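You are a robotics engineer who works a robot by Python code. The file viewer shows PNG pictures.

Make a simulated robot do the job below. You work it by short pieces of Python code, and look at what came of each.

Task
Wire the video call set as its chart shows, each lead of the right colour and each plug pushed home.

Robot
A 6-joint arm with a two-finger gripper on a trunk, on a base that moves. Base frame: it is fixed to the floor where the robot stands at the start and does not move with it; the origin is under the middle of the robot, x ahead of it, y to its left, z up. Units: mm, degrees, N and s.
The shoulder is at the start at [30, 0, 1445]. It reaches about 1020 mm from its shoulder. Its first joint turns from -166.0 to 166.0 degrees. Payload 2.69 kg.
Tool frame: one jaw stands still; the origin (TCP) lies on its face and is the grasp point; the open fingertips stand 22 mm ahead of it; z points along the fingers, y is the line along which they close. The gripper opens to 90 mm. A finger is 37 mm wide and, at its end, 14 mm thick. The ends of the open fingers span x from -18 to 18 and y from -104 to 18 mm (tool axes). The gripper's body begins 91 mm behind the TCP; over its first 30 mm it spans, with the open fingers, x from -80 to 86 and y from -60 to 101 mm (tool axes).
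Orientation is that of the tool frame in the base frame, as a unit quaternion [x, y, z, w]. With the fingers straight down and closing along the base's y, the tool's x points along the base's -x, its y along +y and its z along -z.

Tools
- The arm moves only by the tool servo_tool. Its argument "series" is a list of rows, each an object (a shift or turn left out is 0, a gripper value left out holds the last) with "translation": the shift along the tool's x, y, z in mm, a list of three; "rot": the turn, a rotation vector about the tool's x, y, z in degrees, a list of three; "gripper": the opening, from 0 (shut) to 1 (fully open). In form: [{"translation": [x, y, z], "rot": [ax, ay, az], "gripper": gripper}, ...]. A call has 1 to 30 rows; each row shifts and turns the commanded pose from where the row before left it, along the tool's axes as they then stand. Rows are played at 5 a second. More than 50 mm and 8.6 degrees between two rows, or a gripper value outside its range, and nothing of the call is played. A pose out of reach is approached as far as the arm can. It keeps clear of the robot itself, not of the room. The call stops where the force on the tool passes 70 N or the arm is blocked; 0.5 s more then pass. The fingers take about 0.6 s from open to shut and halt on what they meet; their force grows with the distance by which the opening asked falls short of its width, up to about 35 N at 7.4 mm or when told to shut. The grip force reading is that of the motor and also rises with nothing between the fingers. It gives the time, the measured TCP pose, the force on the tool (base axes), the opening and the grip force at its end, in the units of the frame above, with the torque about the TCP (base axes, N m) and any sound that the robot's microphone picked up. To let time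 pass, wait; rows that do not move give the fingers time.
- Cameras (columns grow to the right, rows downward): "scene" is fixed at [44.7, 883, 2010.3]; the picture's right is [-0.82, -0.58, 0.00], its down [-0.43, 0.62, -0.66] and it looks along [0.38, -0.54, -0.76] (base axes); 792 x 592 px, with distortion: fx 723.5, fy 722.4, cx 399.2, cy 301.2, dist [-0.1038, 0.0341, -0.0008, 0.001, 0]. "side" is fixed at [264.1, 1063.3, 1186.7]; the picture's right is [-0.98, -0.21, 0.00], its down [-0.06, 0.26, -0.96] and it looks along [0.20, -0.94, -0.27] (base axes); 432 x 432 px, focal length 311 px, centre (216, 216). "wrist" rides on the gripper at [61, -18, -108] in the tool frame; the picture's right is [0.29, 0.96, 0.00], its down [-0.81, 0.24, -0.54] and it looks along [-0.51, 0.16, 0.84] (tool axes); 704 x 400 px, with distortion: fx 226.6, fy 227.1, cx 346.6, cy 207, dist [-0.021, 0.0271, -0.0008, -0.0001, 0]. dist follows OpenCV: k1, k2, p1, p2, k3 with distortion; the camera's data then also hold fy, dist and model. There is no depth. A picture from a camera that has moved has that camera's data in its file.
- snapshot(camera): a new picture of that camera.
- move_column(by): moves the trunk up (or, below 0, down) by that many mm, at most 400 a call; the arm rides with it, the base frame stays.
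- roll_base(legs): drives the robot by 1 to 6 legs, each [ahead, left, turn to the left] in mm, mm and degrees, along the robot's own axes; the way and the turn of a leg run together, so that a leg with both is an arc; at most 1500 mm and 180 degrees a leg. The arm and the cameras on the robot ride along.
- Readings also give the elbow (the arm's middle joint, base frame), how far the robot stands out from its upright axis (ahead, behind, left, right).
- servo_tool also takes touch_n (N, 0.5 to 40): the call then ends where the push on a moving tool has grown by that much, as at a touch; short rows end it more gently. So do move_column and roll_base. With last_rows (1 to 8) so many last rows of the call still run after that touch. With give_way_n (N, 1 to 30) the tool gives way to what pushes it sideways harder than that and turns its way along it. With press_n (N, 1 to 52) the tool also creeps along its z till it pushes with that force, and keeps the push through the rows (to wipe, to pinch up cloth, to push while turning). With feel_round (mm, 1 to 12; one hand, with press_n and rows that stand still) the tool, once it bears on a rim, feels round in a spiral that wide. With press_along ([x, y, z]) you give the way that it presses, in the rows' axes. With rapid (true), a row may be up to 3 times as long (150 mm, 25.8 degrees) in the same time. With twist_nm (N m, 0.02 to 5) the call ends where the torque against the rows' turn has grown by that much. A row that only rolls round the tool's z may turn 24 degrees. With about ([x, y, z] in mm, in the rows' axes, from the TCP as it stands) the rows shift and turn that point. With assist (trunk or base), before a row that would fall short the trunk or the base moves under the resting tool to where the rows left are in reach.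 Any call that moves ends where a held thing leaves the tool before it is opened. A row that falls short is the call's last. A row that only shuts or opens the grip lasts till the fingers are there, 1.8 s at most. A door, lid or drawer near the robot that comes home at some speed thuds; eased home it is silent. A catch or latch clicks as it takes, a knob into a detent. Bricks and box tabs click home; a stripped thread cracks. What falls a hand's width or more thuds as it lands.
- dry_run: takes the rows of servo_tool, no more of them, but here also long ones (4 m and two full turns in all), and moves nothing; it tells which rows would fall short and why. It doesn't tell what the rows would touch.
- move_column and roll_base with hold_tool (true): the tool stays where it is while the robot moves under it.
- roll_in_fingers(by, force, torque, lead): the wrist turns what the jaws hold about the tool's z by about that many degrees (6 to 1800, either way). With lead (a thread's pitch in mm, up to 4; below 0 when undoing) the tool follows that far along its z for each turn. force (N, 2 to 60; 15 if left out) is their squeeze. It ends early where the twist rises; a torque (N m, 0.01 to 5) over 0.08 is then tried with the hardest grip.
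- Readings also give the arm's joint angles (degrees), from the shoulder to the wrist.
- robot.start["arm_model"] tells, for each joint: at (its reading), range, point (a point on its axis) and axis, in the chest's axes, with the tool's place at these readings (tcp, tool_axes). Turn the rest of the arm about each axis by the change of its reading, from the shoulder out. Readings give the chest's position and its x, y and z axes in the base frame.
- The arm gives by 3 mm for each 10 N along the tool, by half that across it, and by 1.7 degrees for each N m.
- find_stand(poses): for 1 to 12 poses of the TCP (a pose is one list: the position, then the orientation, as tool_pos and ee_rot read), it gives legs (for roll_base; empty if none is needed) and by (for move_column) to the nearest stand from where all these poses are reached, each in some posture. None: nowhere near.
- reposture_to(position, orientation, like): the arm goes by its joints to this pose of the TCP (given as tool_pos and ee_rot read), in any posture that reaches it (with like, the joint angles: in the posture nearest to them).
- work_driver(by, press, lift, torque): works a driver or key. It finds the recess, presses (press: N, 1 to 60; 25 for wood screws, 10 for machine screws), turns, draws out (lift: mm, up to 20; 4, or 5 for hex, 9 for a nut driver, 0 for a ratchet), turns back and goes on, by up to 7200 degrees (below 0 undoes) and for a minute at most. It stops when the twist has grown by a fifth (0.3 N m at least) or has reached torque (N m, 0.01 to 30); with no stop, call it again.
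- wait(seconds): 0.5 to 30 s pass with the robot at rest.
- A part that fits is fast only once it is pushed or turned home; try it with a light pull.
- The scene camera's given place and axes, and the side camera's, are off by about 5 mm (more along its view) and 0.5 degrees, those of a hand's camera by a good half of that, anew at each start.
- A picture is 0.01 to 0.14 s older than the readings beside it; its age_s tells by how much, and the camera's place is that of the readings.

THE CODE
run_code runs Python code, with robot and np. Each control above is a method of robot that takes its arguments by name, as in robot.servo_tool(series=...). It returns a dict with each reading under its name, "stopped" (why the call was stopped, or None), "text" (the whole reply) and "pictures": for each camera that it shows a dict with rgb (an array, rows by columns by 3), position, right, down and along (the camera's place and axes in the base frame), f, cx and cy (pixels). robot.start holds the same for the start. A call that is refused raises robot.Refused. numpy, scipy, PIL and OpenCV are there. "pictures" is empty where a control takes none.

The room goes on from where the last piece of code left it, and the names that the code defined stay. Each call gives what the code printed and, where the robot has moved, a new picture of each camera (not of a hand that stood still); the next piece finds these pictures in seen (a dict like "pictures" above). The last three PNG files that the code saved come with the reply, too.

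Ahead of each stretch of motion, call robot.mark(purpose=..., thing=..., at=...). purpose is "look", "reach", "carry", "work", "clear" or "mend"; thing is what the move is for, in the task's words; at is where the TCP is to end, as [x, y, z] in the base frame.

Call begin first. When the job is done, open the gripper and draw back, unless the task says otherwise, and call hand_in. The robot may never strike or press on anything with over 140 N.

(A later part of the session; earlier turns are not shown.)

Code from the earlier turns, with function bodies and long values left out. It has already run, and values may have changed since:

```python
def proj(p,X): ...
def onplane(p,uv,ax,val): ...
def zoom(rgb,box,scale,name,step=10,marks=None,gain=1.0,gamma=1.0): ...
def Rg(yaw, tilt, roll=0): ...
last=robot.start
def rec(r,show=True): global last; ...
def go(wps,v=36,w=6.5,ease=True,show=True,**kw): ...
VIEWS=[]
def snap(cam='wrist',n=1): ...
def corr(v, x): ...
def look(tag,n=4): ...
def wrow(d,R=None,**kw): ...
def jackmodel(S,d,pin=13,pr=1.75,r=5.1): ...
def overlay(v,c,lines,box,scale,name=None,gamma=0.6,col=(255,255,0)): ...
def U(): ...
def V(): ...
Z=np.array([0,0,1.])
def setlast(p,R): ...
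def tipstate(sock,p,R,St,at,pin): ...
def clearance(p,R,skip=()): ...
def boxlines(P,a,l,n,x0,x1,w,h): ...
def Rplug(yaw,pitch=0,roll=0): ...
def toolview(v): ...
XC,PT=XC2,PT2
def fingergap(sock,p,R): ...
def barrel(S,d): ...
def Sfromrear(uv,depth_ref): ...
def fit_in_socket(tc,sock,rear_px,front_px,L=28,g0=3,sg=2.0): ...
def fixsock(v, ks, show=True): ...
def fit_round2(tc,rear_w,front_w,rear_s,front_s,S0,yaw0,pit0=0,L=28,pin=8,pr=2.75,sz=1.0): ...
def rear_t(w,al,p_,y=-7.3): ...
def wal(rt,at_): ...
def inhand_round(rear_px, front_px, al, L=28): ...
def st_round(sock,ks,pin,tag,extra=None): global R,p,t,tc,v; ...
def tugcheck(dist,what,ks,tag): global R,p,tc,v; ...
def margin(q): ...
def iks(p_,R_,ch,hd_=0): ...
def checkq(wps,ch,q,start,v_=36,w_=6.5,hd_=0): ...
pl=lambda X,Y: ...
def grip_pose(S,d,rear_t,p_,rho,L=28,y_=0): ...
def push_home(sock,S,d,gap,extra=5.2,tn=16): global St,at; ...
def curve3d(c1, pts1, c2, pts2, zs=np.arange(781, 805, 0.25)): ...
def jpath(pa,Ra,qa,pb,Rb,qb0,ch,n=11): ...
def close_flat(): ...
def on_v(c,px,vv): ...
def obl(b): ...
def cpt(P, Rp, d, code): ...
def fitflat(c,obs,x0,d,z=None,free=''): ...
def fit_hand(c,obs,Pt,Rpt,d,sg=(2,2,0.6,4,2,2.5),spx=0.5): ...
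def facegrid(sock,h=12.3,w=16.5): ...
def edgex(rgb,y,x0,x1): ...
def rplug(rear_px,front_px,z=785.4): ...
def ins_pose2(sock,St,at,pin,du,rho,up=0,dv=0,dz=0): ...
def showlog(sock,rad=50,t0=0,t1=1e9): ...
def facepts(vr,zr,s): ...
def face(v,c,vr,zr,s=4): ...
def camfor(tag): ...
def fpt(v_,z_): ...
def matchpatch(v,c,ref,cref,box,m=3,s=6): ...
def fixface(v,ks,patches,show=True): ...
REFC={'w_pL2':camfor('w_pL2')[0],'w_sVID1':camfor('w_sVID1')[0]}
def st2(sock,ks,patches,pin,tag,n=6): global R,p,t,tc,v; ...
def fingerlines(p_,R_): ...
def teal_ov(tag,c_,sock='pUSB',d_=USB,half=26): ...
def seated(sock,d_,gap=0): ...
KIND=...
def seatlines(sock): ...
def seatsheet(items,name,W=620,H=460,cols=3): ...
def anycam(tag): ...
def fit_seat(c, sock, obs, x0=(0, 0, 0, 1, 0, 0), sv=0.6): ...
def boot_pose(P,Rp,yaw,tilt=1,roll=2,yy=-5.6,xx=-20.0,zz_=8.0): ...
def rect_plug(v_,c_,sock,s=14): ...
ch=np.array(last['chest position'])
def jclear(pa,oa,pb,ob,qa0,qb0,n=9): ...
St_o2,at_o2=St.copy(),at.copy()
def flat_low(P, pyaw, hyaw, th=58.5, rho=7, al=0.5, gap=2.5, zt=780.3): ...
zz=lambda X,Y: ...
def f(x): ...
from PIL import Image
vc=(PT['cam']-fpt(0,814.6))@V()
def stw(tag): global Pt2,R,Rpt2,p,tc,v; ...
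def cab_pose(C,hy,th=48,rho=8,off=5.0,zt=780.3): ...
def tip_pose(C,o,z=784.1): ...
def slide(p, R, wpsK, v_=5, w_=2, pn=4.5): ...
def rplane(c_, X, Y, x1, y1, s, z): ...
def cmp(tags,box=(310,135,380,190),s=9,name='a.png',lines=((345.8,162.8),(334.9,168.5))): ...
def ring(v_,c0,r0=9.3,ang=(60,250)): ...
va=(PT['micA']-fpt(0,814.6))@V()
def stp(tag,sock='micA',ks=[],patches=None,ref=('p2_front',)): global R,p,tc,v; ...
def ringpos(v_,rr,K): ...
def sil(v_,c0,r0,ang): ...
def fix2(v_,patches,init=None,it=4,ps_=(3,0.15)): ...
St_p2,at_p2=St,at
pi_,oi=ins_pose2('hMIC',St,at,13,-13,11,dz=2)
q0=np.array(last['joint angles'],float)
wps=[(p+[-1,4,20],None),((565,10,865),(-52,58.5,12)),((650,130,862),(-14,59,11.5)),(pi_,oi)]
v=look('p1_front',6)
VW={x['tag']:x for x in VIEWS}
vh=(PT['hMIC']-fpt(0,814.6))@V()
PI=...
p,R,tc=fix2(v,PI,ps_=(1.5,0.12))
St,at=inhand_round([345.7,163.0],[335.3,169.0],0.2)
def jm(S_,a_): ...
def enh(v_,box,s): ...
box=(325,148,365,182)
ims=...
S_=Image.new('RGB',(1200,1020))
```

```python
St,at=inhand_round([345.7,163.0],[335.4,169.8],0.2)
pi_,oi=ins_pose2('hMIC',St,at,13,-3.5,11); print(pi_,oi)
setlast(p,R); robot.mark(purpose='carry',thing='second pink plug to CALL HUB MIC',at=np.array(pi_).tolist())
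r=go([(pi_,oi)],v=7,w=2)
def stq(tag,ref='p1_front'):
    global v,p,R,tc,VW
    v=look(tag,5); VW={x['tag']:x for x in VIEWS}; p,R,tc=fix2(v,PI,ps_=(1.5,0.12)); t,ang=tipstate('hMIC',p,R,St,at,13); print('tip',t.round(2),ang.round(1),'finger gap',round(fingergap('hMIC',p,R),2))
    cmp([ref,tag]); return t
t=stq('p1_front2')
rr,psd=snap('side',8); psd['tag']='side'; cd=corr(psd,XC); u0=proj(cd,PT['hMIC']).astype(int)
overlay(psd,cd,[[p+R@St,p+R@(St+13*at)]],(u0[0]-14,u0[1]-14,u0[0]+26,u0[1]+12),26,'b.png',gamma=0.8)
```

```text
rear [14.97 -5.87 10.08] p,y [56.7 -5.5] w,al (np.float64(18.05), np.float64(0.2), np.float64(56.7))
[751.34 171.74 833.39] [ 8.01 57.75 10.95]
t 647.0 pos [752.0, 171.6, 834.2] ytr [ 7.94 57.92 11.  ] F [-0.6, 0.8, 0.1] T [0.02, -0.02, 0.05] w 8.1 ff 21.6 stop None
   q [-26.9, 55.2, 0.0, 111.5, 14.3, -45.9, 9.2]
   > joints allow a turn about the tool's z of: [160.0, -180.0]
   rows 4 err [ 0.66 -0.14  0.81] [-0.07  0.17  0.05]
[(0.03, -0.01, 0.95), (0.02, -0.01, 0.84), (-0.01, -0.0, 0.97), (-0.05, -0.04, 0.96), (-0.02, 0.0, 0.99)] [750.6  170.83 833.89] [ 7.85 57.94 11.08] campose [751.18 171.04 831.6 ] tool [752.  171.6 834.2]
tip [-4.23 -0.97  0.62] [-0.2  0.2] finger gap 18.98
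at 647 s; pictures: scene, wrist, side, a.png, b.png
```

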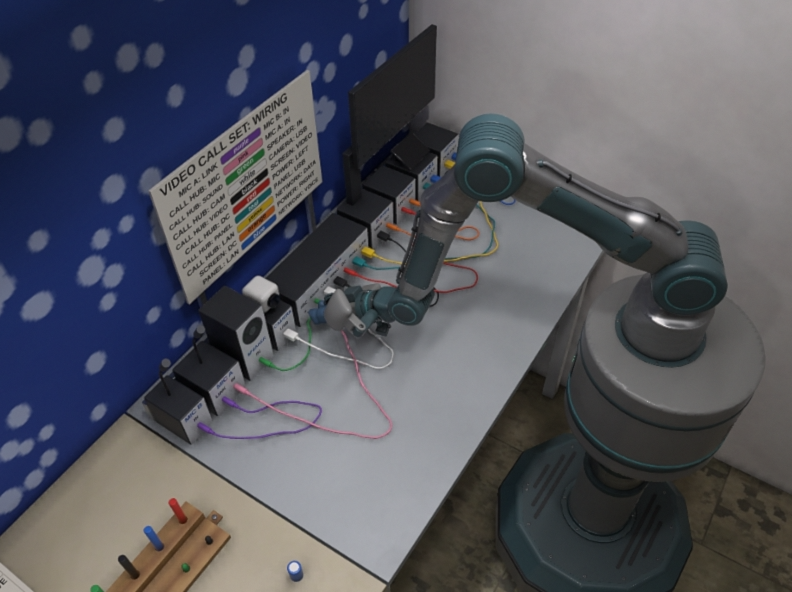

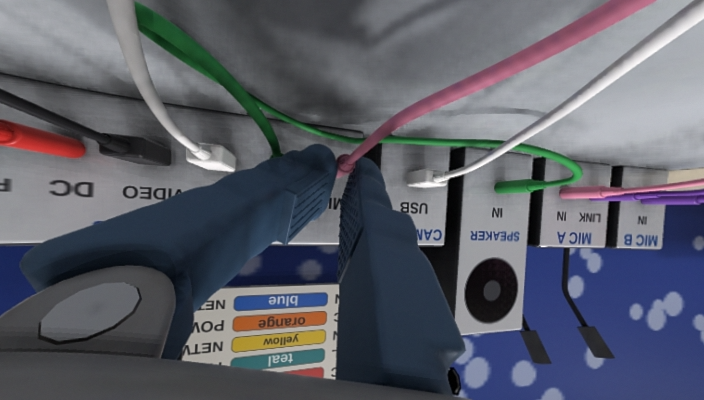

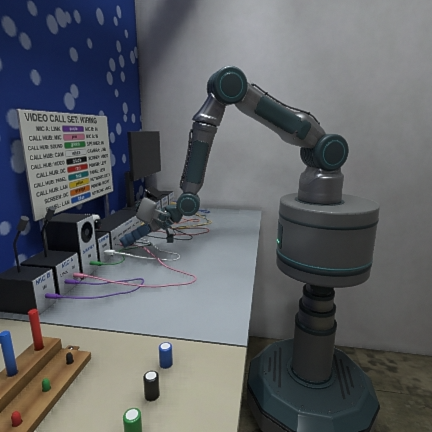

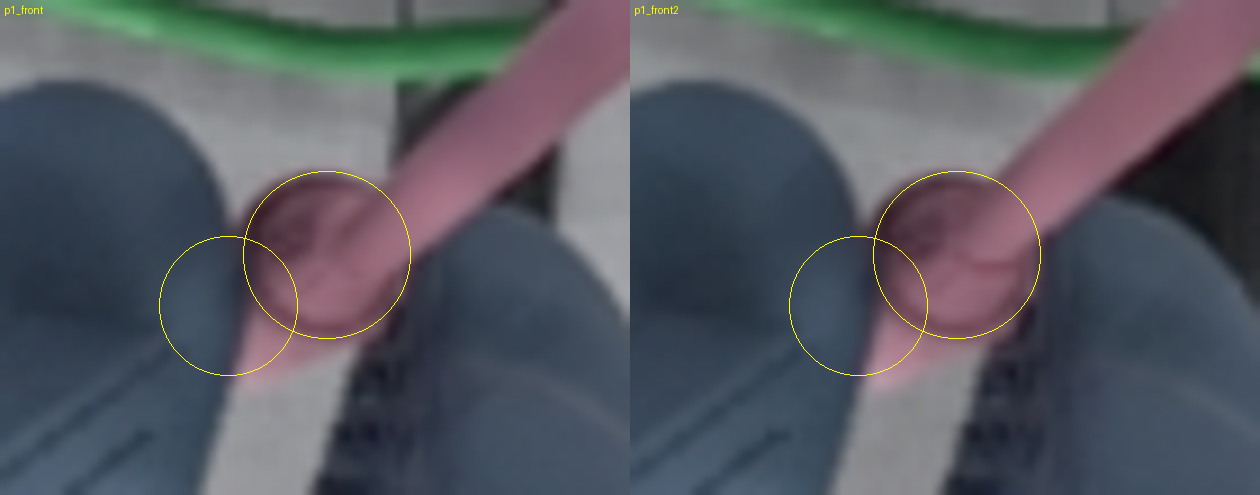

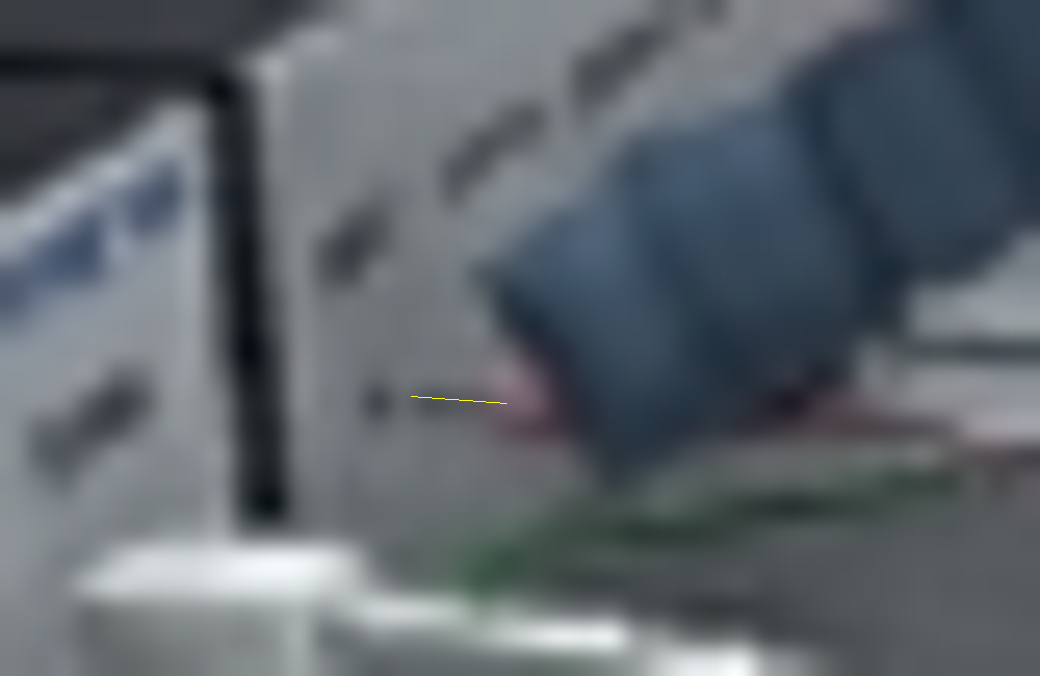

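```python
setlast(p,R); robot.mark(purpose='work',thing='push pink plug into CALL HUB MIC',at=(p+(13-t[0])*U()-t[1]*V()-t[2]*Z).tolist())
rows=[wrow(0.8*U()-t[1]*V()-0.85*t[2]*Z,R),{}]+[wrow(1.6*U(),R)]*9
r=rec(robot.servo_tool(series=rows,touch_n=5.5))
t=stq('p1_in1')
```

```text
t 649.9 pos [764.0, 172.9, 833.7] ytr [ 8.27 57.59 10.96] F [-1.5, -1.1, 0.8] T [0.02, 0.0, -0.04] w 7.6 ff 21.3 stop stopped in row 11: the force on the tool changed by as much as was asked; the commanded pose now lies on the row's line, as far along as the tool got
   q [-26.3, 55.7, 0.0, 109.2, 13.9, -43.6, 8.6]
   > joints allow a turn about the tool's z of: [160.0, -180.0]
   > stopped in row 11: the force on the tool changed by as much as was asked; the commanded pose now lies on the row's line, as far along as the tool got
[(-0.06, -0.0, 0.97), (0.02, -0.01, 0.95), (0.1, 0.05, 0.93), (0.04, -0.03, 0.97), (-0.01, -0.02, 0.99)] [763.41 172.69 834.09] [ 8.17 57.63 10.91] campose [761.99 173.19 833.19] tool [764.  172.9 833.7]
tip [8.56 0.55 0.61] [ 0.2 -0.1] finger gap 6.12
at 650 s; pictures: scene, wrist, side, a.png
```

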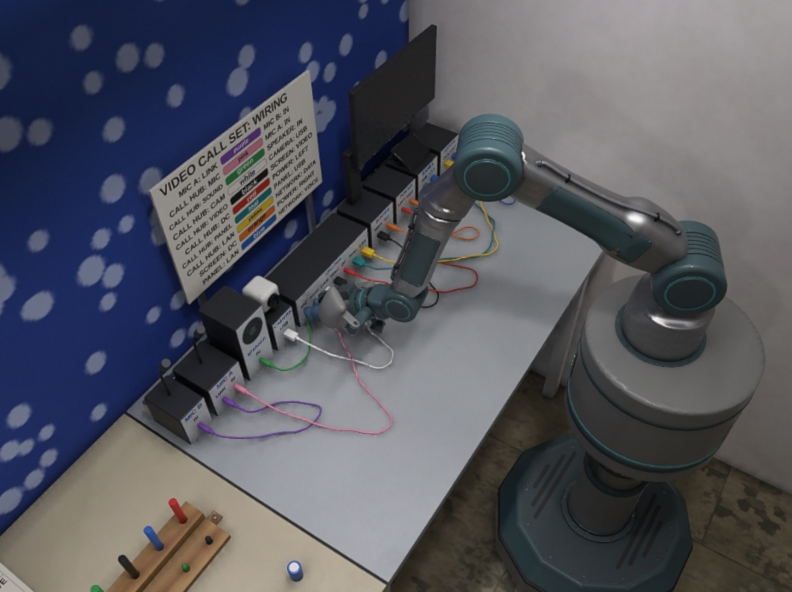

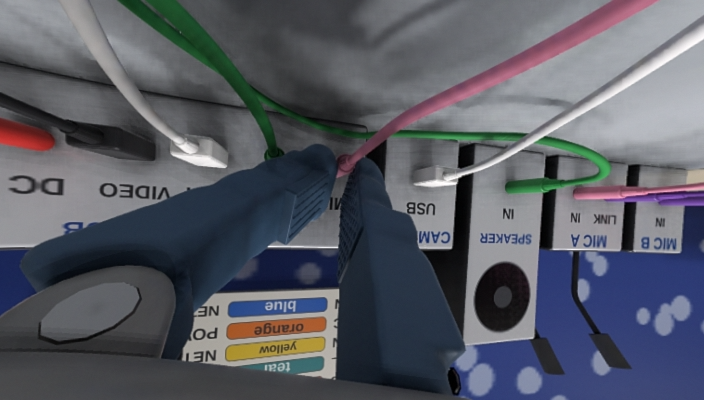

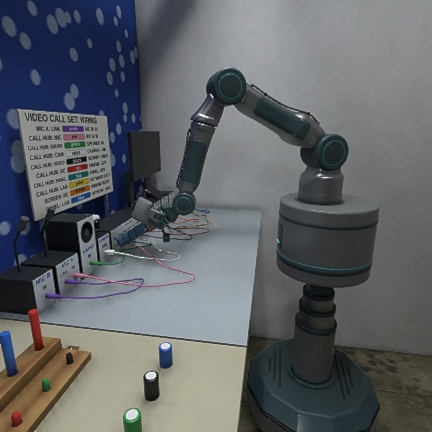

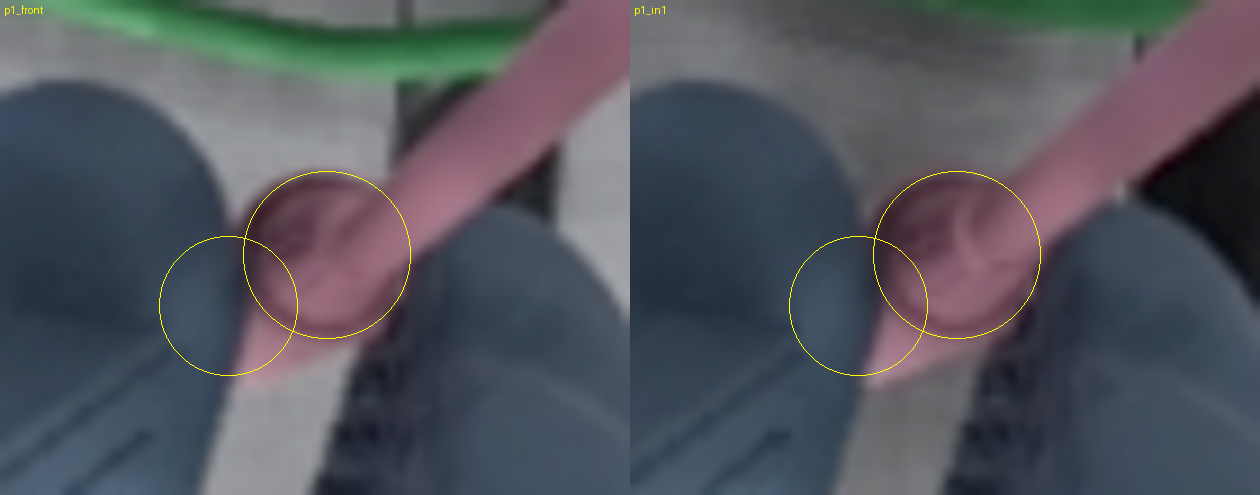

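```python
robot.mark(purpose='work',thing='push pink plug home in CALL HUB MIC',at=(p+5*U()).tolist())
rows=[wrow(1.3*U()-0.35*V(),R)]+[wrow(1.3*U()-0.06*Z,R)]*8+[{},{}]
r=rec(robot.servo_tool(series=rows,touch_n=15))
t=stq('p1_in2')
```

```text
t 652.3 pos [770.8, 174.5, 833.2] ytr [ 8.25 57.01 10.84] F [-10.9, -0.5, 0.9] T [0.01, 0.15, -0.04] w 7.6 ff 21.3 stop None
   q [-25.9, 55.9, 0.0, 107.8, 13.5, -41.9, 8.5]
   > mean force: [-12.26, -0.38, 0.97]
   > joints allow a turn about the tool's z of: [160.0, -180.0]
   > heard: snap
[(-0.05, -0.01, 0.97), (0.02, 0.03, 0.96), (0.05, -0.01, 0.92), (0.03, -0.05, 0.96), (-0.0, 0.03, 0.98)] [769.34 172.98 833.8 ] [ 8.16 57.07 10.87] campose [770.31 173.13 833.34] tool [770.8 174.5 833.2]
tip [14.32  0.63 -0.07] [ 0.3 -0.7] finger gap 0.17
at 652 s; pictures: scene, wrist, side, a.png
```

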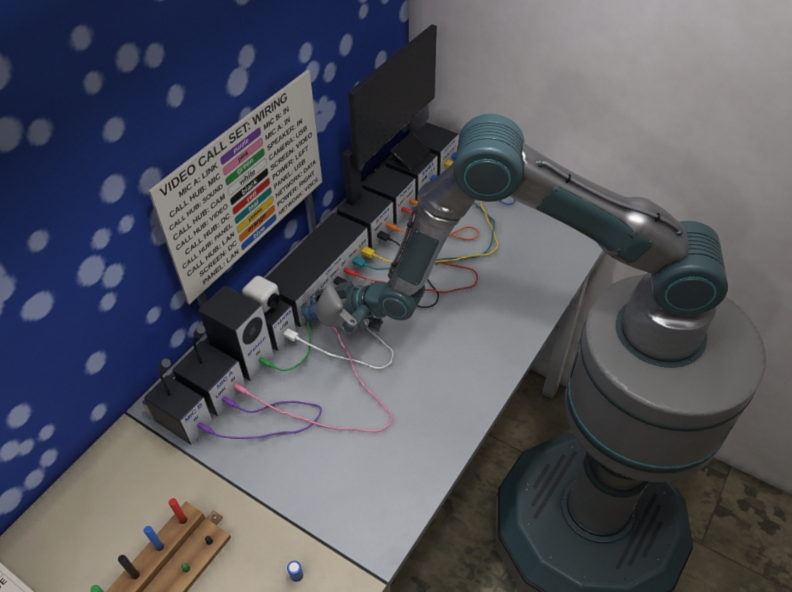

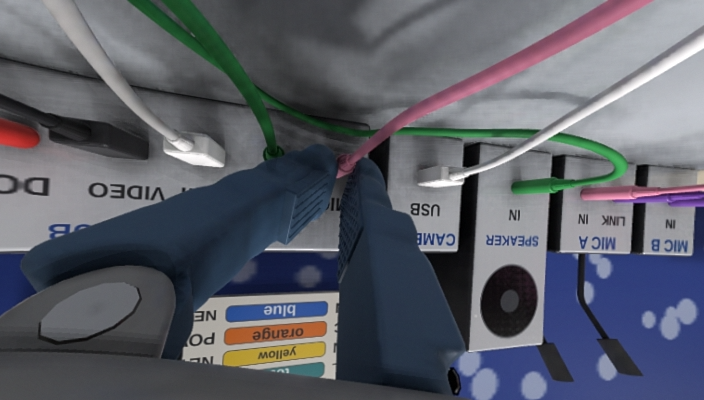

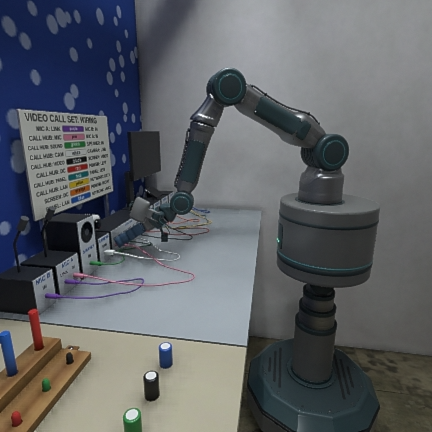

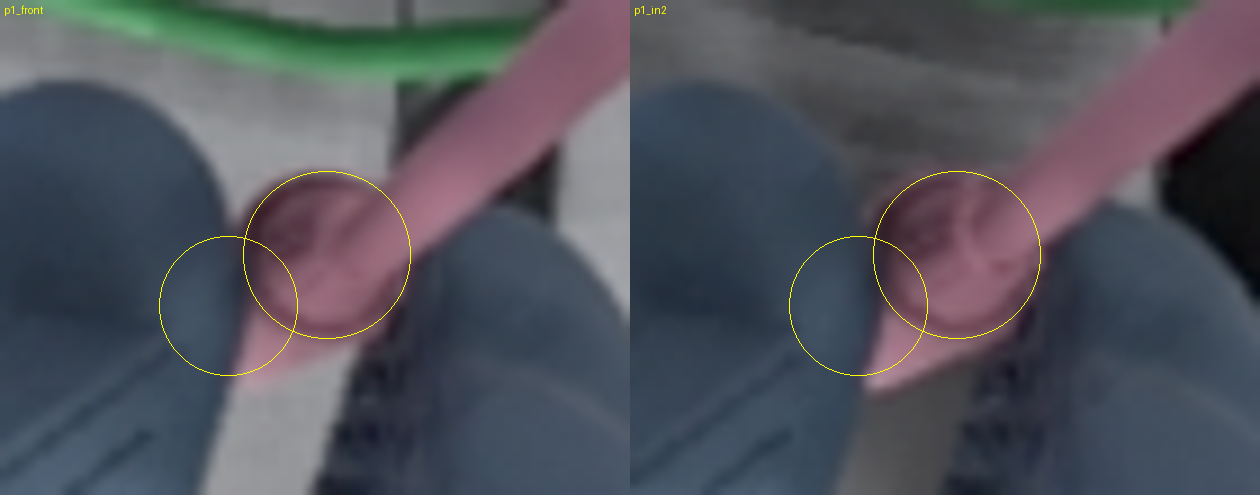

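```python
p_a=p.copy()
robot.mark(purpose='work',thing='light pull on pink plug in CALL HUB MIC',at=p.tolist())
r=rec(robot.servo_tool(series=[wrow(-2.35*U()+0.18*Z,R)]*3+[{},{},{}]))
t=stq('p1_tug'); print('moved',(p-p_a)@U())
```

```text
t 653.6 pos [770.6, 174.4, 833.5] ytr [ 8.22 57.6  11.12] F [2.0, 0.4, -2.0] T [0.0, -0.01, -0.02] w 7.6 ff 21.2 stop None
   q [-26.0, 55.9, 0.0, 108.4, 13.4, -43.1, 8.9]
   > mean force: [1.15, 0.47, -1.67]
   > joints allow a turn about the tool's z of: [160.0, -180.0]
[(-0.02, 0.01, 0.97), (0.02, -0.02, 0.95), (0.03, 0.04, 0.94), (0.03, -0.0, 0.96), (-0.01, -0.03, 0.98)] [769.11 172.8  834.22] [ 8.17 57.51 11.17] campose [768.79 173.17 833.45] tool [770.6 174.4 833.5]
tip [14.22  0.51  0.64] [ 0.2 -0.3] finger gap 0.41
moved -0.23926803789352094
at 654 s; pictures: scene, wrist, side, a.png
```

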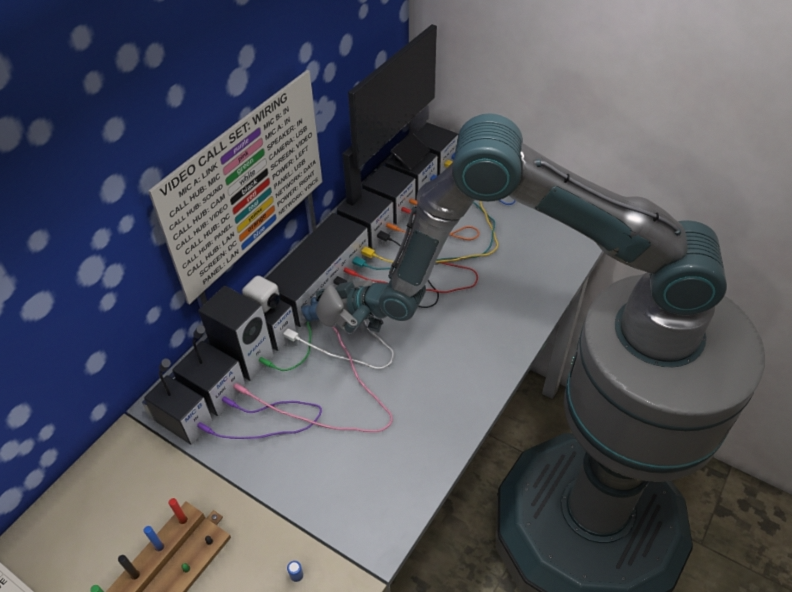

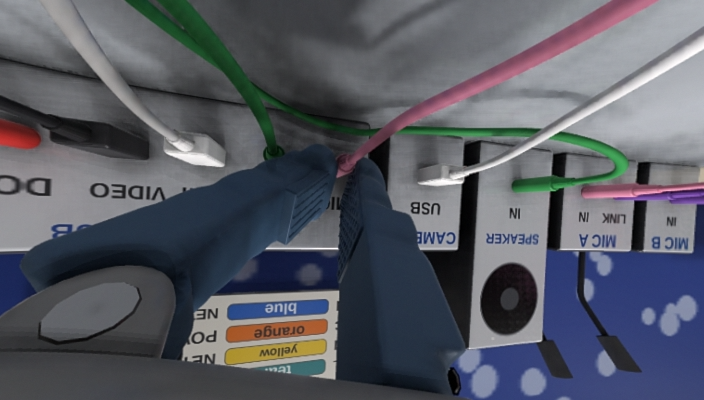

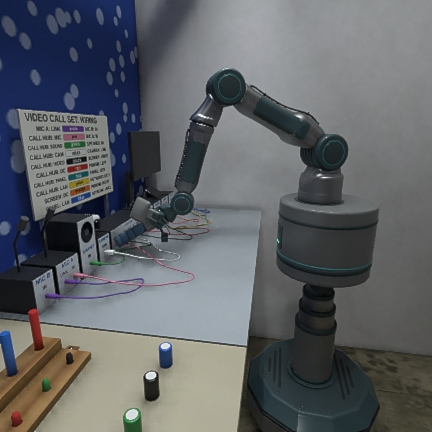

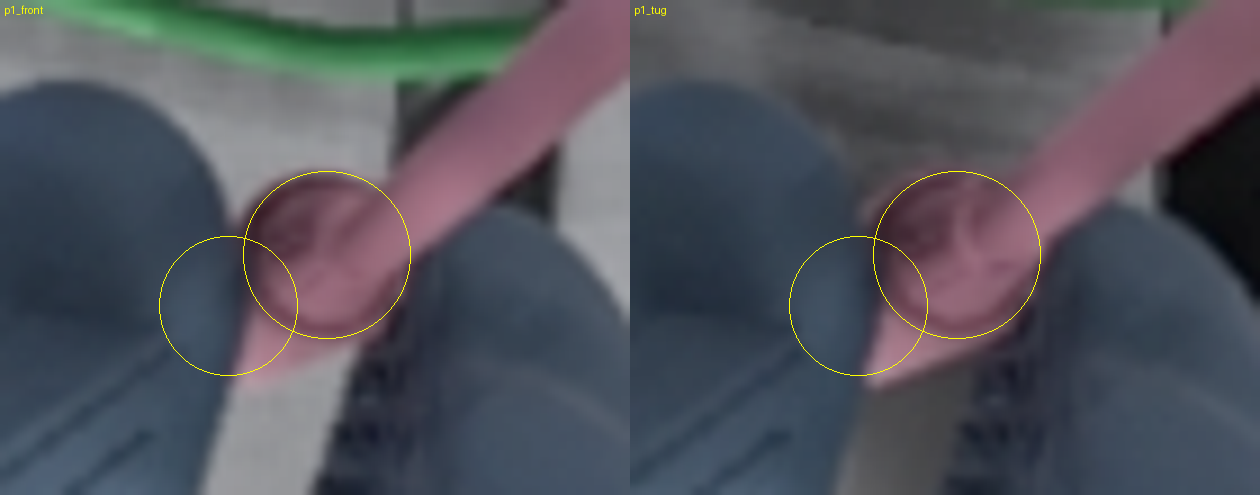

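```python
robot.mark(purpose='clear',thing='pink plug in CALL HUB MIC',at=(p+[-8,2,22]).tolist())
r=rec(robot.servo_tool(series=[wrow(0.3*U()-0.4*Z,R),{'gripper':12.5/90}]))
v=look('p1_open',3); VW={x['tag']:x for x in VIEWS}; p,R,tc=fix2(v,PI,ps_=(1.5,0.12))
KT=np.array([-17.6,0,21.1])   # front corner of the fixed fingertip, on the pad's plane
def push_pose(sock,du,dv,dz,o): return PT[sock]+du*U()+dv*V()+dz*Z-Rg(*o)@KT
q0=np.array(last['joint angles'],float)
for o in [(4,30,3),(8,30,3),(8,34,3)]:
    pp=push_pose('hCAM',-27,4,1.5,o); print(o,pp.round(1),clearance(pp,Rg(*o)))
    wps=[(p+2*V()-1.5*U()+2*Z,None),(p+2.5*V()-8*U()+22*Z,None),(push_pose('hCAM',-42,4,26,o),o),(pp,o)]
    qe=checkq(wps,ch,q0,(p,R),v_=24,w_=5)
```

```text
t 654.3 pos [768.6, 174.3, 834.8] ytr [ 8.22 57.6  11.12] F [0.0, 0.3, 0.3] T [0.01, -0.02, -0.01] w 12.7 ff 0.0 stop None
   q [-26.0, 55.8, 0.0, 108.5, 13.4, -43.1, 8.9]
   > joints allow a turn about the tool's z of: [160.0, -180.0]
[(-0.01, -0.0, 0.97), (0.02, 0.02, 0.93), (0.01, -0.01, 0.93), (-0.01, -0.06, 0.96), (-0.02, 0.05, 0.98)] [768.21 172.79 834.59] [ 8.18 57.61 11.09] campose [768.82 172.56 834.15] tool [768.6 174.3 834.8]
(4, 30, 3) [747.   97.9 825.5] [(np.float64(50.0), 'finger', 'boxes'), (np.float64(58.9), 'finger', 'table'), (np.float64(71.2), 'grey', 'lens')]
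0 [765. 175. 843.   8.  58.  11.] [-27.  55.   0. 109.  15. -43.   8.] 0.0 (np.float64(40.4), 'finger', 'boxes')
1 [756. 172. 857.   8.  57.  11.] [-27.  52.   0. 111.  15. -41.   8.] 0.0 (np.float64(49.3), 'finger', 'boxes')
2 [750. 161. 856.   7.  53.  10.] [-26.  51.   0. 112.  16. -36.   6.] 0.0 (np.float64(54.6), 'finger', 'boxes')
3 [746. 150. 856.   7.  49.   8.] [-25.  49.   0. 112.  16. -31.   4.] 0.0 (np.float64(57.9), 'finger', 'boxes')
4 [742. 138. 855.   6.  45.   7.] [-24.  48.   0. 112.  18. -25.   2.] 0.0 (np.float64(60.5), 'finger', 'boxes')
5 [739. 127. 855.   6.  41.   6.] [-23.  47.   0. 111.  21. -19.  -2.] 0.0 (np.float64(62.7), 'finger', 'boxes')
6 [736. 116. 854.   5.  37.   5.] [-22.  46.   0. 110.  27. -14. -10.] 0.0 (np.float64(64.5), 'finger', 'boxes')
7 [734. 104. 853.   4.  33.   4.] [-21.  46.   0. 109.  42.  -9. -25.] 0.0 (np.float64(65.8), 'finger', 'boxes')
8 [736.  97. 844.   4.  30.   3.] [-20.  47.   0. 107.  59.  -6. -44.] 0.0 (np.float64(61.7), 'finger', 'boxes')
9 [744.  98. 831.   4.  30.   3.] [-20.  49.   0. 105.  57.  -6. -41.] 0.0 (np.float64(53.3), 'finger', 'boxes')
10 [747.  98. 826.   4.  30.   3.] [-20.  50.   0. 104.  56.  -6. -41.] 0.0 (np.float64(50.0), 'finger', 'boxes')
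(8, 30, 3) [747.2  96.1 825.5] [(np.float64(45.2), 'finger', 'boxes'), (np.float64(58.9), 'finger', 'table'), (np.float64(75.3), 'motor', 'boxes')]
0 [765. 175. 843.   8.  58.  11.] [-27.  55.   0. 109.  15. -43.   8.] 0.0 (np.float64(40.4), 'finger', 'boxes')
1 [756. 172. 857.   8.  57.  11.] [-27.  53.   0. 111.  15. -41.   8.] 0.0 (np.float64(49.0), 'finger', 'boxes')
2 [750. 161. 856.   8.  53.  10.] [-26.  51.   0. 112.  14. -36.   7.] 0.0 (np.float64(53.6), 'finger', 'boxes')
3 [746. 149. 856.   8.  49.   8.] [-25.  49.   0. 112.  14. -31.   5.] 0.0 (np.float64(56.3), 'finger', 'boxes')
4 [742. 137. 855.   8.  45.   7.] [-23.  48.   0. 112.  13. -25.   4.] 0.0 (np.float64(58.2), 'finger', 'boxes')
5 [739. 126. 855.   8.  41.   6.] [-22.  47.   0. 111.  14. -19.   1.] 0.0 (np.float64(59.7), 'finger', 'boxes')
6 [736. 114. 854.   8.  37.   5.] [-21.  46.   0. 110.  17. -13.  -3.] 0.0 (np.float64(60.9), 'finger', 'boxes')
7 [734. 103. 853.   8.  32.   4.] [-20.  45.   0. 109.  25.  -8. -13.] 0.0 (np.float64(61.6), 'finger', 'boxes')
8 [736.  96. 843.   8.  30.   3.] [-19.  47.   0. 107.  38.  -5. -27.] 0.0 (np.float64(56.9), 'finger', 'boxes')
9 [744.  96. 831.   8.  30.   3.] [-19.  49.   0. 105.  35.  -5. -24.] 0.0 (np.float64(48.5), 'finger', 'boxes')
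10 [747.  96. 826.   8.  30.   3.] [-19.  49.   0. 105.  35.  -5. -24.] 0.0 (np.float64(45.2), 'finger', 'boxes')
(8, 34, 3) [746.6  96.1 823.7] [(np.float64(48.3), 'finger', 'boxes'), (np.float64(54.9), 'finger', 'table'), (np.float64(79.2), 'motor', 'boxes')]
0 [765. 175. 843.   8.  58.  11.] [-27.  55.   0. 109.  15. -43.   8.] 0.0 (np.float64(40.4), 'finger', 'boxes')
1 [756. 172. 856.   8.  57.  11.] [-27.  52.   0. 111.  15. -41.   8.] 0.0 (np.float64(49.3), 'finger', 'boxes')
2 [749. 158. 856.   8.  53.   9.] [-26.  51.   0. 112.  14. -36.   7.] 0.0 (np.float64(54.5), 'finger', 'boxes')
3 [745. 145. 855.   8.  49.   8.] [-24.  49.   0. 113.  14. -31.   5.] 0.0 (np.float64(57.8), 'finger', 'boxes')
4 [741. 131. 854.   8.  45.   7.] [-23.  48.   0. 113.  14. -25.   3.] 0.0 (np.float64(60.3), 'finger', 'boxes')
5 [737. 117. 853.   8.  41.   5.] [-22.  47.   0. 112.  15. -20.  -0.] 0.0 (np.float64(62.3), 'finger', 'boxes')
6 [734. 104. 852.   8.  37.   4.] [-20.  46.   0. 111.  18. -14.  -5.] 0.0 (np.float64(63.9), 'finger', 'boxes')
7 [735.  96. 842.   8.  34.   3.] [-20.  47.   0. 110.  21. -11.  -9.] 0.0 (np.float64(60.1), 'finger', 'boxes')
8 [743.  96. 829.   8.  34.   3.] [-19.  49.   0. 108.  20. -11.  -8.] 0.0 (np.float64(51.7), 'finger', 'boxes')
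9 [747.  96. 824.   8.  34.   3.] [-19.  50.   0. 107.  20. -11.  -8.] 0.0 (np.float64(48.3), 'finger', 'boxes')
at 654 s; pictures: scene, wrist, side
```

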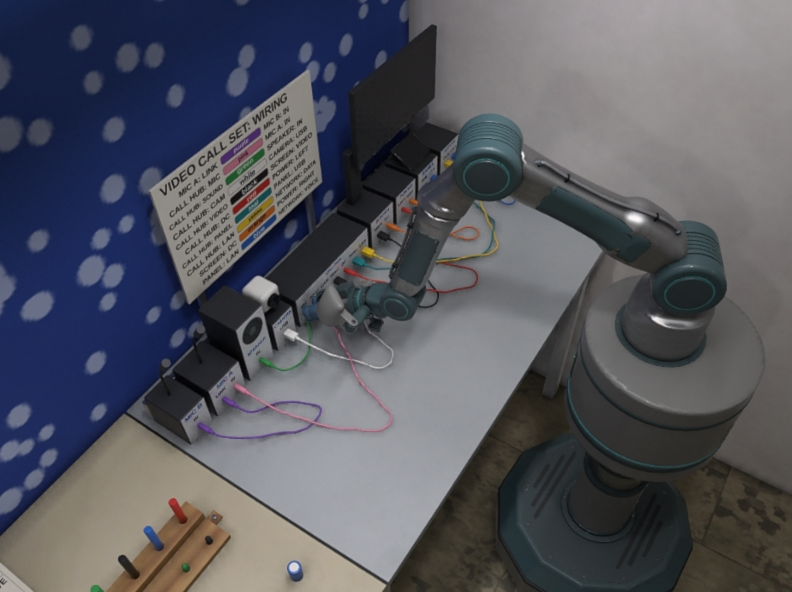

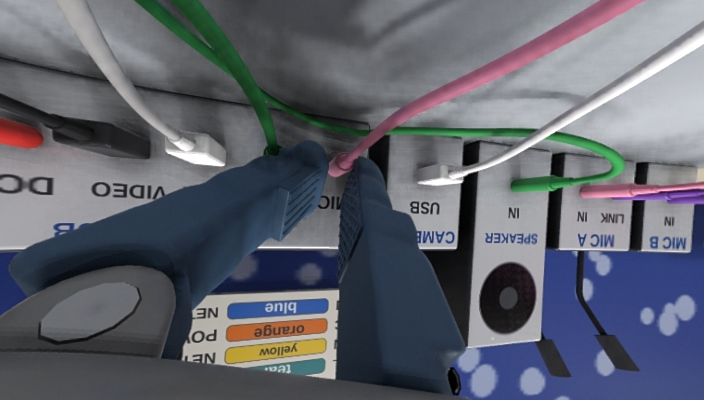

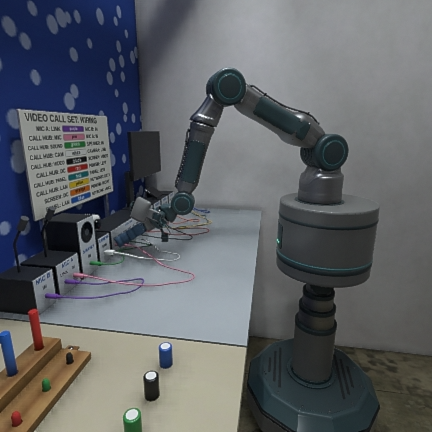

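```python
ca=tc; cb=fix2(VW['p1_front'],PI,ps_=(1.5,0.12))[2]
def seatov(v_,c_,sock,box,s,x=(0,0,0,0,0,0),gamma=1.0):
    d=KIND[sock]; Rp=Rplug(XC[18]+x[3],x[4],x[5]); P=PT[sock]+x[0]*U()+x[1]*V()+x[2]*Z-d['L']*Rp[:,0]
    return overlay(v_,c_,boxlines(P,*Rp.T,0,d['L'],d['w'],d['h']),box,s,gamma=gamma,col=(255,0,0))
ims=[seatov(v,ca,'hCAM',(155,120,235,175),8),seatov(v,ca,'cam',(400,148,480,203),8),seatov(VW['wb_rel'],REFC['wb_rel'],'hCAM',(95,43,175,98),8),seatov(VW['p2_rel'],fixface(VW['p2_rel'],['hMIC'],[('wb_front',(va+6,va-6,831,843)),('g2_front',(vc+14,vc-14,831,843))])[2],'cam',(122,62,202,117),8)]
S_=Image.new('RGB',(1280,880))
for i,im in enumerate(ims): S_.paste(im,((i%2)*640,(i//2)*440))
S_.save('a.png')
```

```text
[(0.04, 0.02, 0.96), (0.02, -0.02, 0.9), (-0.03, 0.05, 0.96), (-0.02, -0.0, 0.96), (-0.03, -0.04, 0.99)] [740.13 175.29 835.38] [ 7.5  58.81 10.86] campose [739.5  175.89 836.05] tool [740.5 176.6 836. ]
[(np.float64(-0.02), np.float64(-0.03), 0.93), (np.float64(0.17), np.float64(0.08), 0.97)] [709.54 372.21 887.78] [-0.15 57.61 11.16]
at 654 s; pictures: a.png
```

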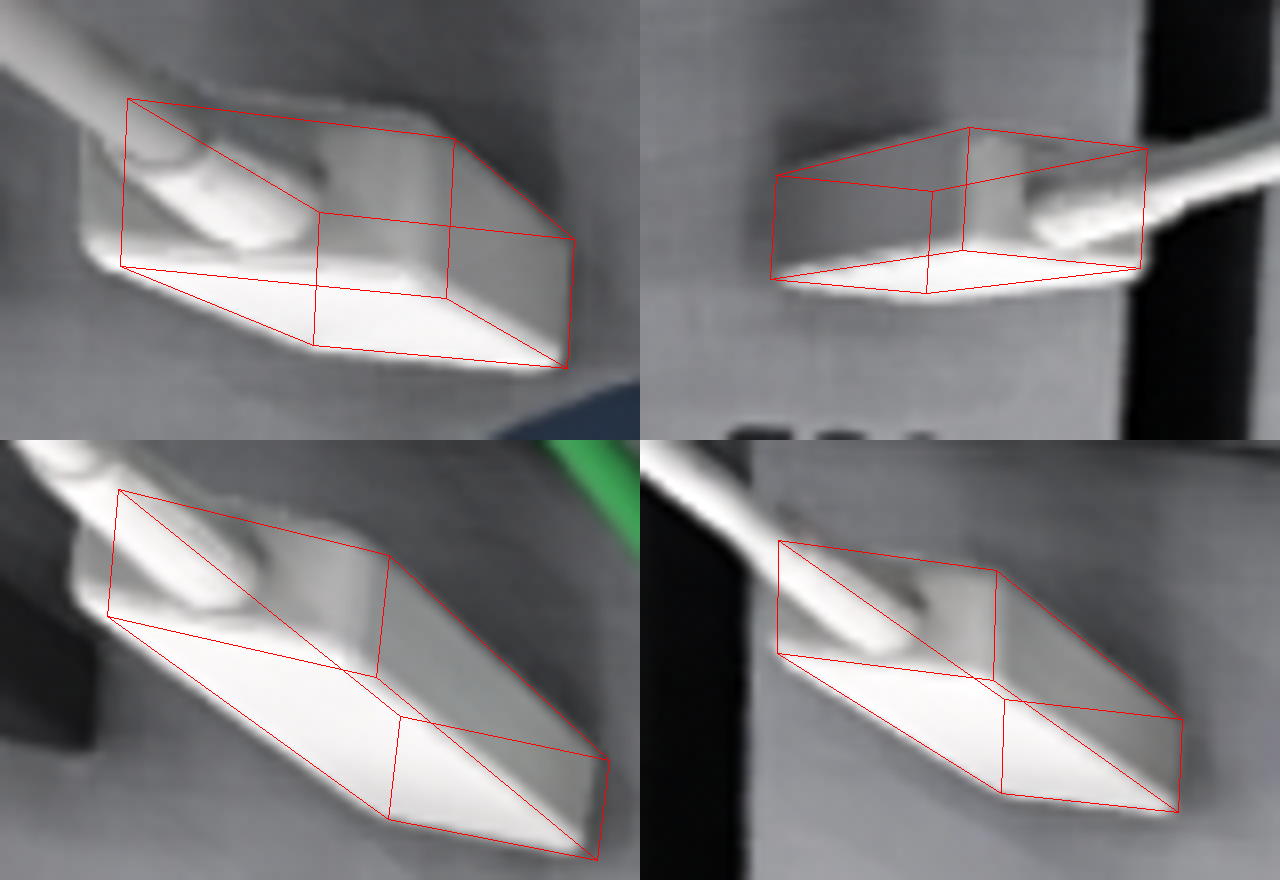

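```python
o=(3,38,2)
ph=push_pose('hCAM',-36,3,30,o)
wps=[(p+2*V()-1.5*U()+2*Z,None),(p+2.5*V()-8*U()+22*Z,None),(ph,o,14)]
setlast(p,R); robot.mark(purpose='mend',thing='white plug in CALL HUB CAM, knocked askew earlier',at=ph.tolist())
r=go(wps,v=22,w=4.5)
v=look('hc_hover',6); VW={x['tag']:x for x in VIEWS}
ims=[face(VW['wb_rel'],REFC['wb_rel'],(vh+100,vh-220),(778,875),4),face(v,corr(v,XC),(vh+100,vh-220),(778,875),4)]
Image.fromarray(np.clip(np.vstack(ims),0,255).astype(np.uint8)).save('b.png')
```

```text
t 656.6 pos [737.7, 96.7, 849.7] ytr [ 3.07 38.02  2.22] F [-0.4, 0.0, 0.2] T [0.0, 0.01, -0.01] w 13.6 ff 0.2 stop None
   q [-21.2, 45.9, 0.0, 111.6, 32.7, -17.4, -15.8]
   > joints allow a turn about the tool's z of: [190.0, -150.0]
   rows 9 err [ 0.78 -0.49 -0.66] [0.07 0.02 0.22]
at 657 s; pictures: scene, wrist, side, b.png
```

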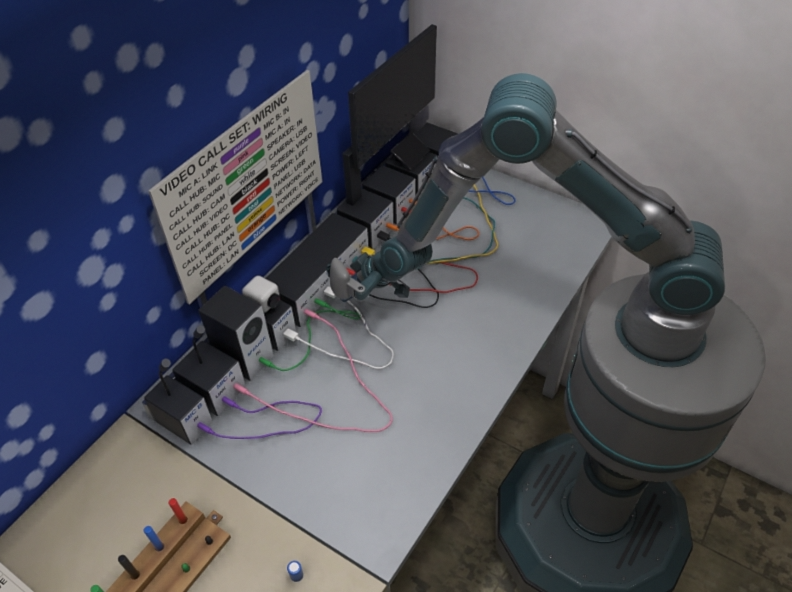

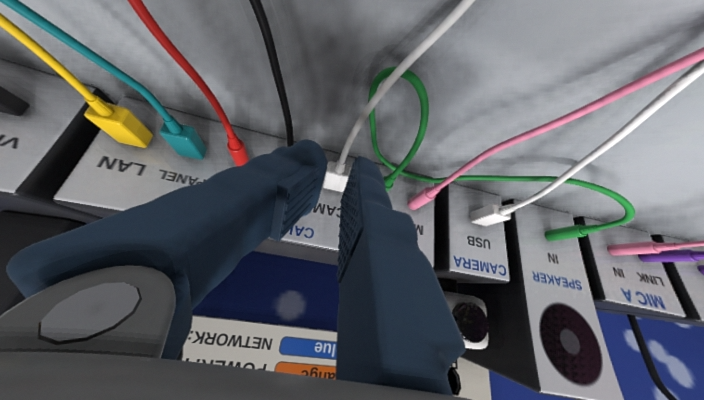

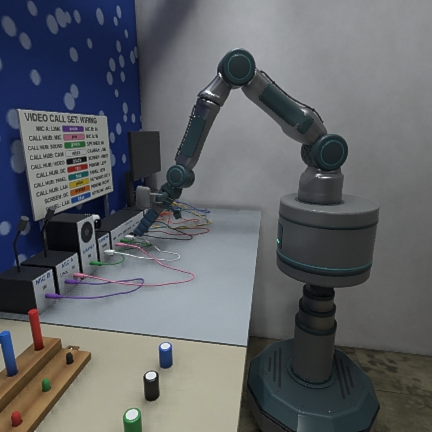

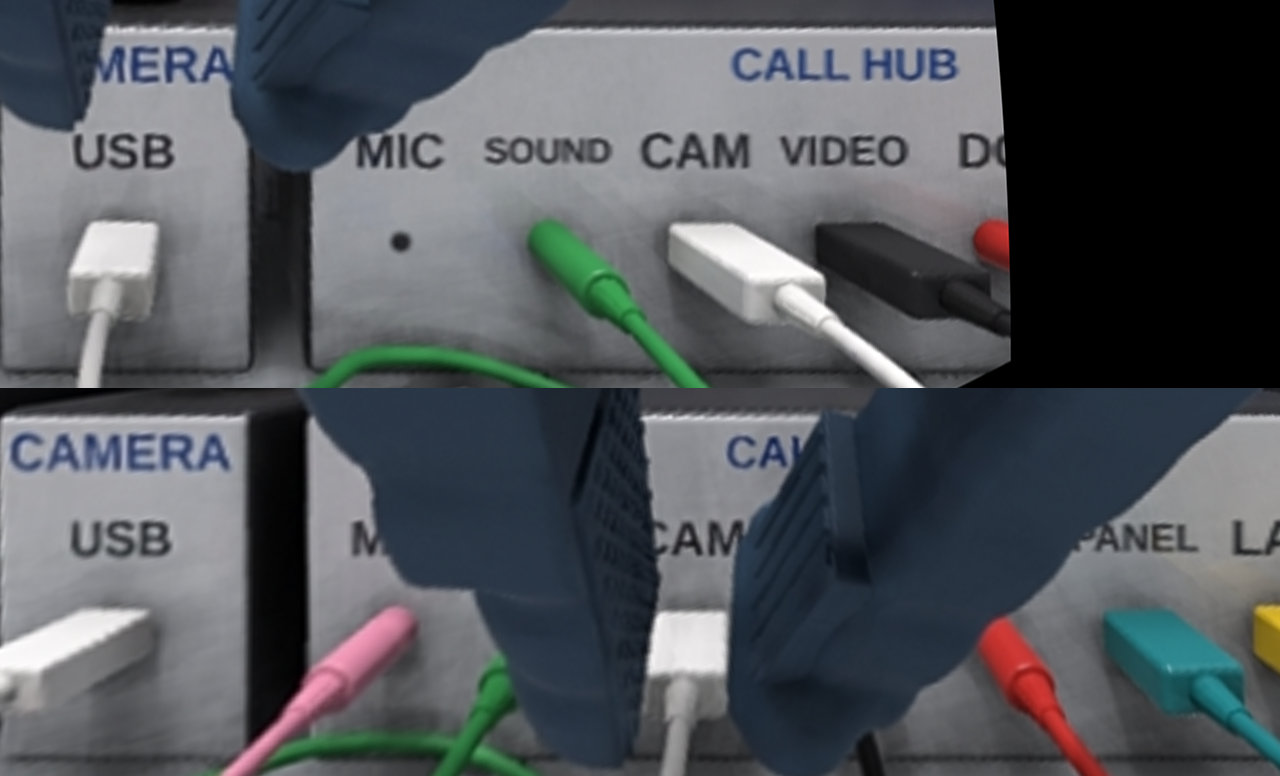

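```python
PJ=[('wb_rel',(vh+82,vh+56,831,843)),('g2_front',(vc+27,vc-25,853,865)),('wb_rel',(vh-68,vh-84,831,843)),('wb_rel',(vh-81,vh-95,853,865)),('w_pL2',(-36,-64,831,843)),('w_pL2',(-70,-98,831,843))]
p,R,tc=fix2(v,PJ,ps_=(1.5,0.12))
seatsheet([(v,tc,k) for k in ['hMIC','hCAM','hDC','hPAN','hLAN','cam']],'c.png',W=420,H=340,cols=3)
# white lead in 3D: this view and the view from the pink plug
pw1=[(340,170),(342,160),(347,147),(355,130),(370,106),(392,78),(420,50),(445,25)]
pw2=[(177,138),(160,126),(140,108),(120,86),(100,60),(85,33),(73,8)]
def meet(c1,pts1,c2,pts2):
    out=[]; pts2=np.array(pts2,float); tt=np.linspace(0,len(pts2)-1,200); P2=np.c_[np.interp(tt,range(len(pts2)),pts2[:,0]),np.interp(tt,range(len(pts2)),pts2[:,1])]
    for px in pts1:
        best=min(((np.linalg.norm(P2-proj(c2,onplane(c1,px,2,z)),axis=1).min(),z) for z in np.arange(781,818,0.25)))
        P=onplane(c1,px,2,best[1])-PT['hCAM']; out.append((round(P@U(),1),round(P@V(),1),round(P[2],1),round(best[0],1)))
    return out
print(meet(tc,pw1,ca,pw2))
zoom(v['rgb'],(300,40,440,200),6,'a.png',marks=pw1)
```

```text
[(-0.19, 0.05, 0.96), (-0.03, 0.16, 0.97), (0.05, -0.12, 0.97), (0.08, -0.12, 0.97), (0.07, 0.19, 0.76), (-0.11, 0.12, 0.97)] [736.99  96.8  849.56] [ 3.04 37.97  2.27] campose [737.1   98.16 849.7 ] tool [737.7  96.7 849.7]
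[(np.float64(-33.5), np.float64(-1.0), np.float64(3.2), np.float64(11.1)), (np.float64(-40.9), np.float64(-1.8), np.float64(-0.6), np.float64(0.2)), (np.float64(-54.8), np.float64(-1.9), np.float64(-2.1), np.float64(0.4)), (np.float64(-68.9), np.float64(-0.9), np.float64(-4.8), np.float64(0.4)), (np.float64(-84.5), np.float64(2.3), np.float64(-9.6), np.float64(0.4)), (np.float64(-93.6), np.float64(9.7), np.float64(-22.6), np.float64(90.5)), (np.float64(-104.0), np.float64(19.1), np.float64(-33.6), np.float64(300.1)), (np.float64(-117.0), np.float64(23.5), np.float64(-33.6), np.float64(1115.7))]
at 657 s; pictures: c.png, a.png
```

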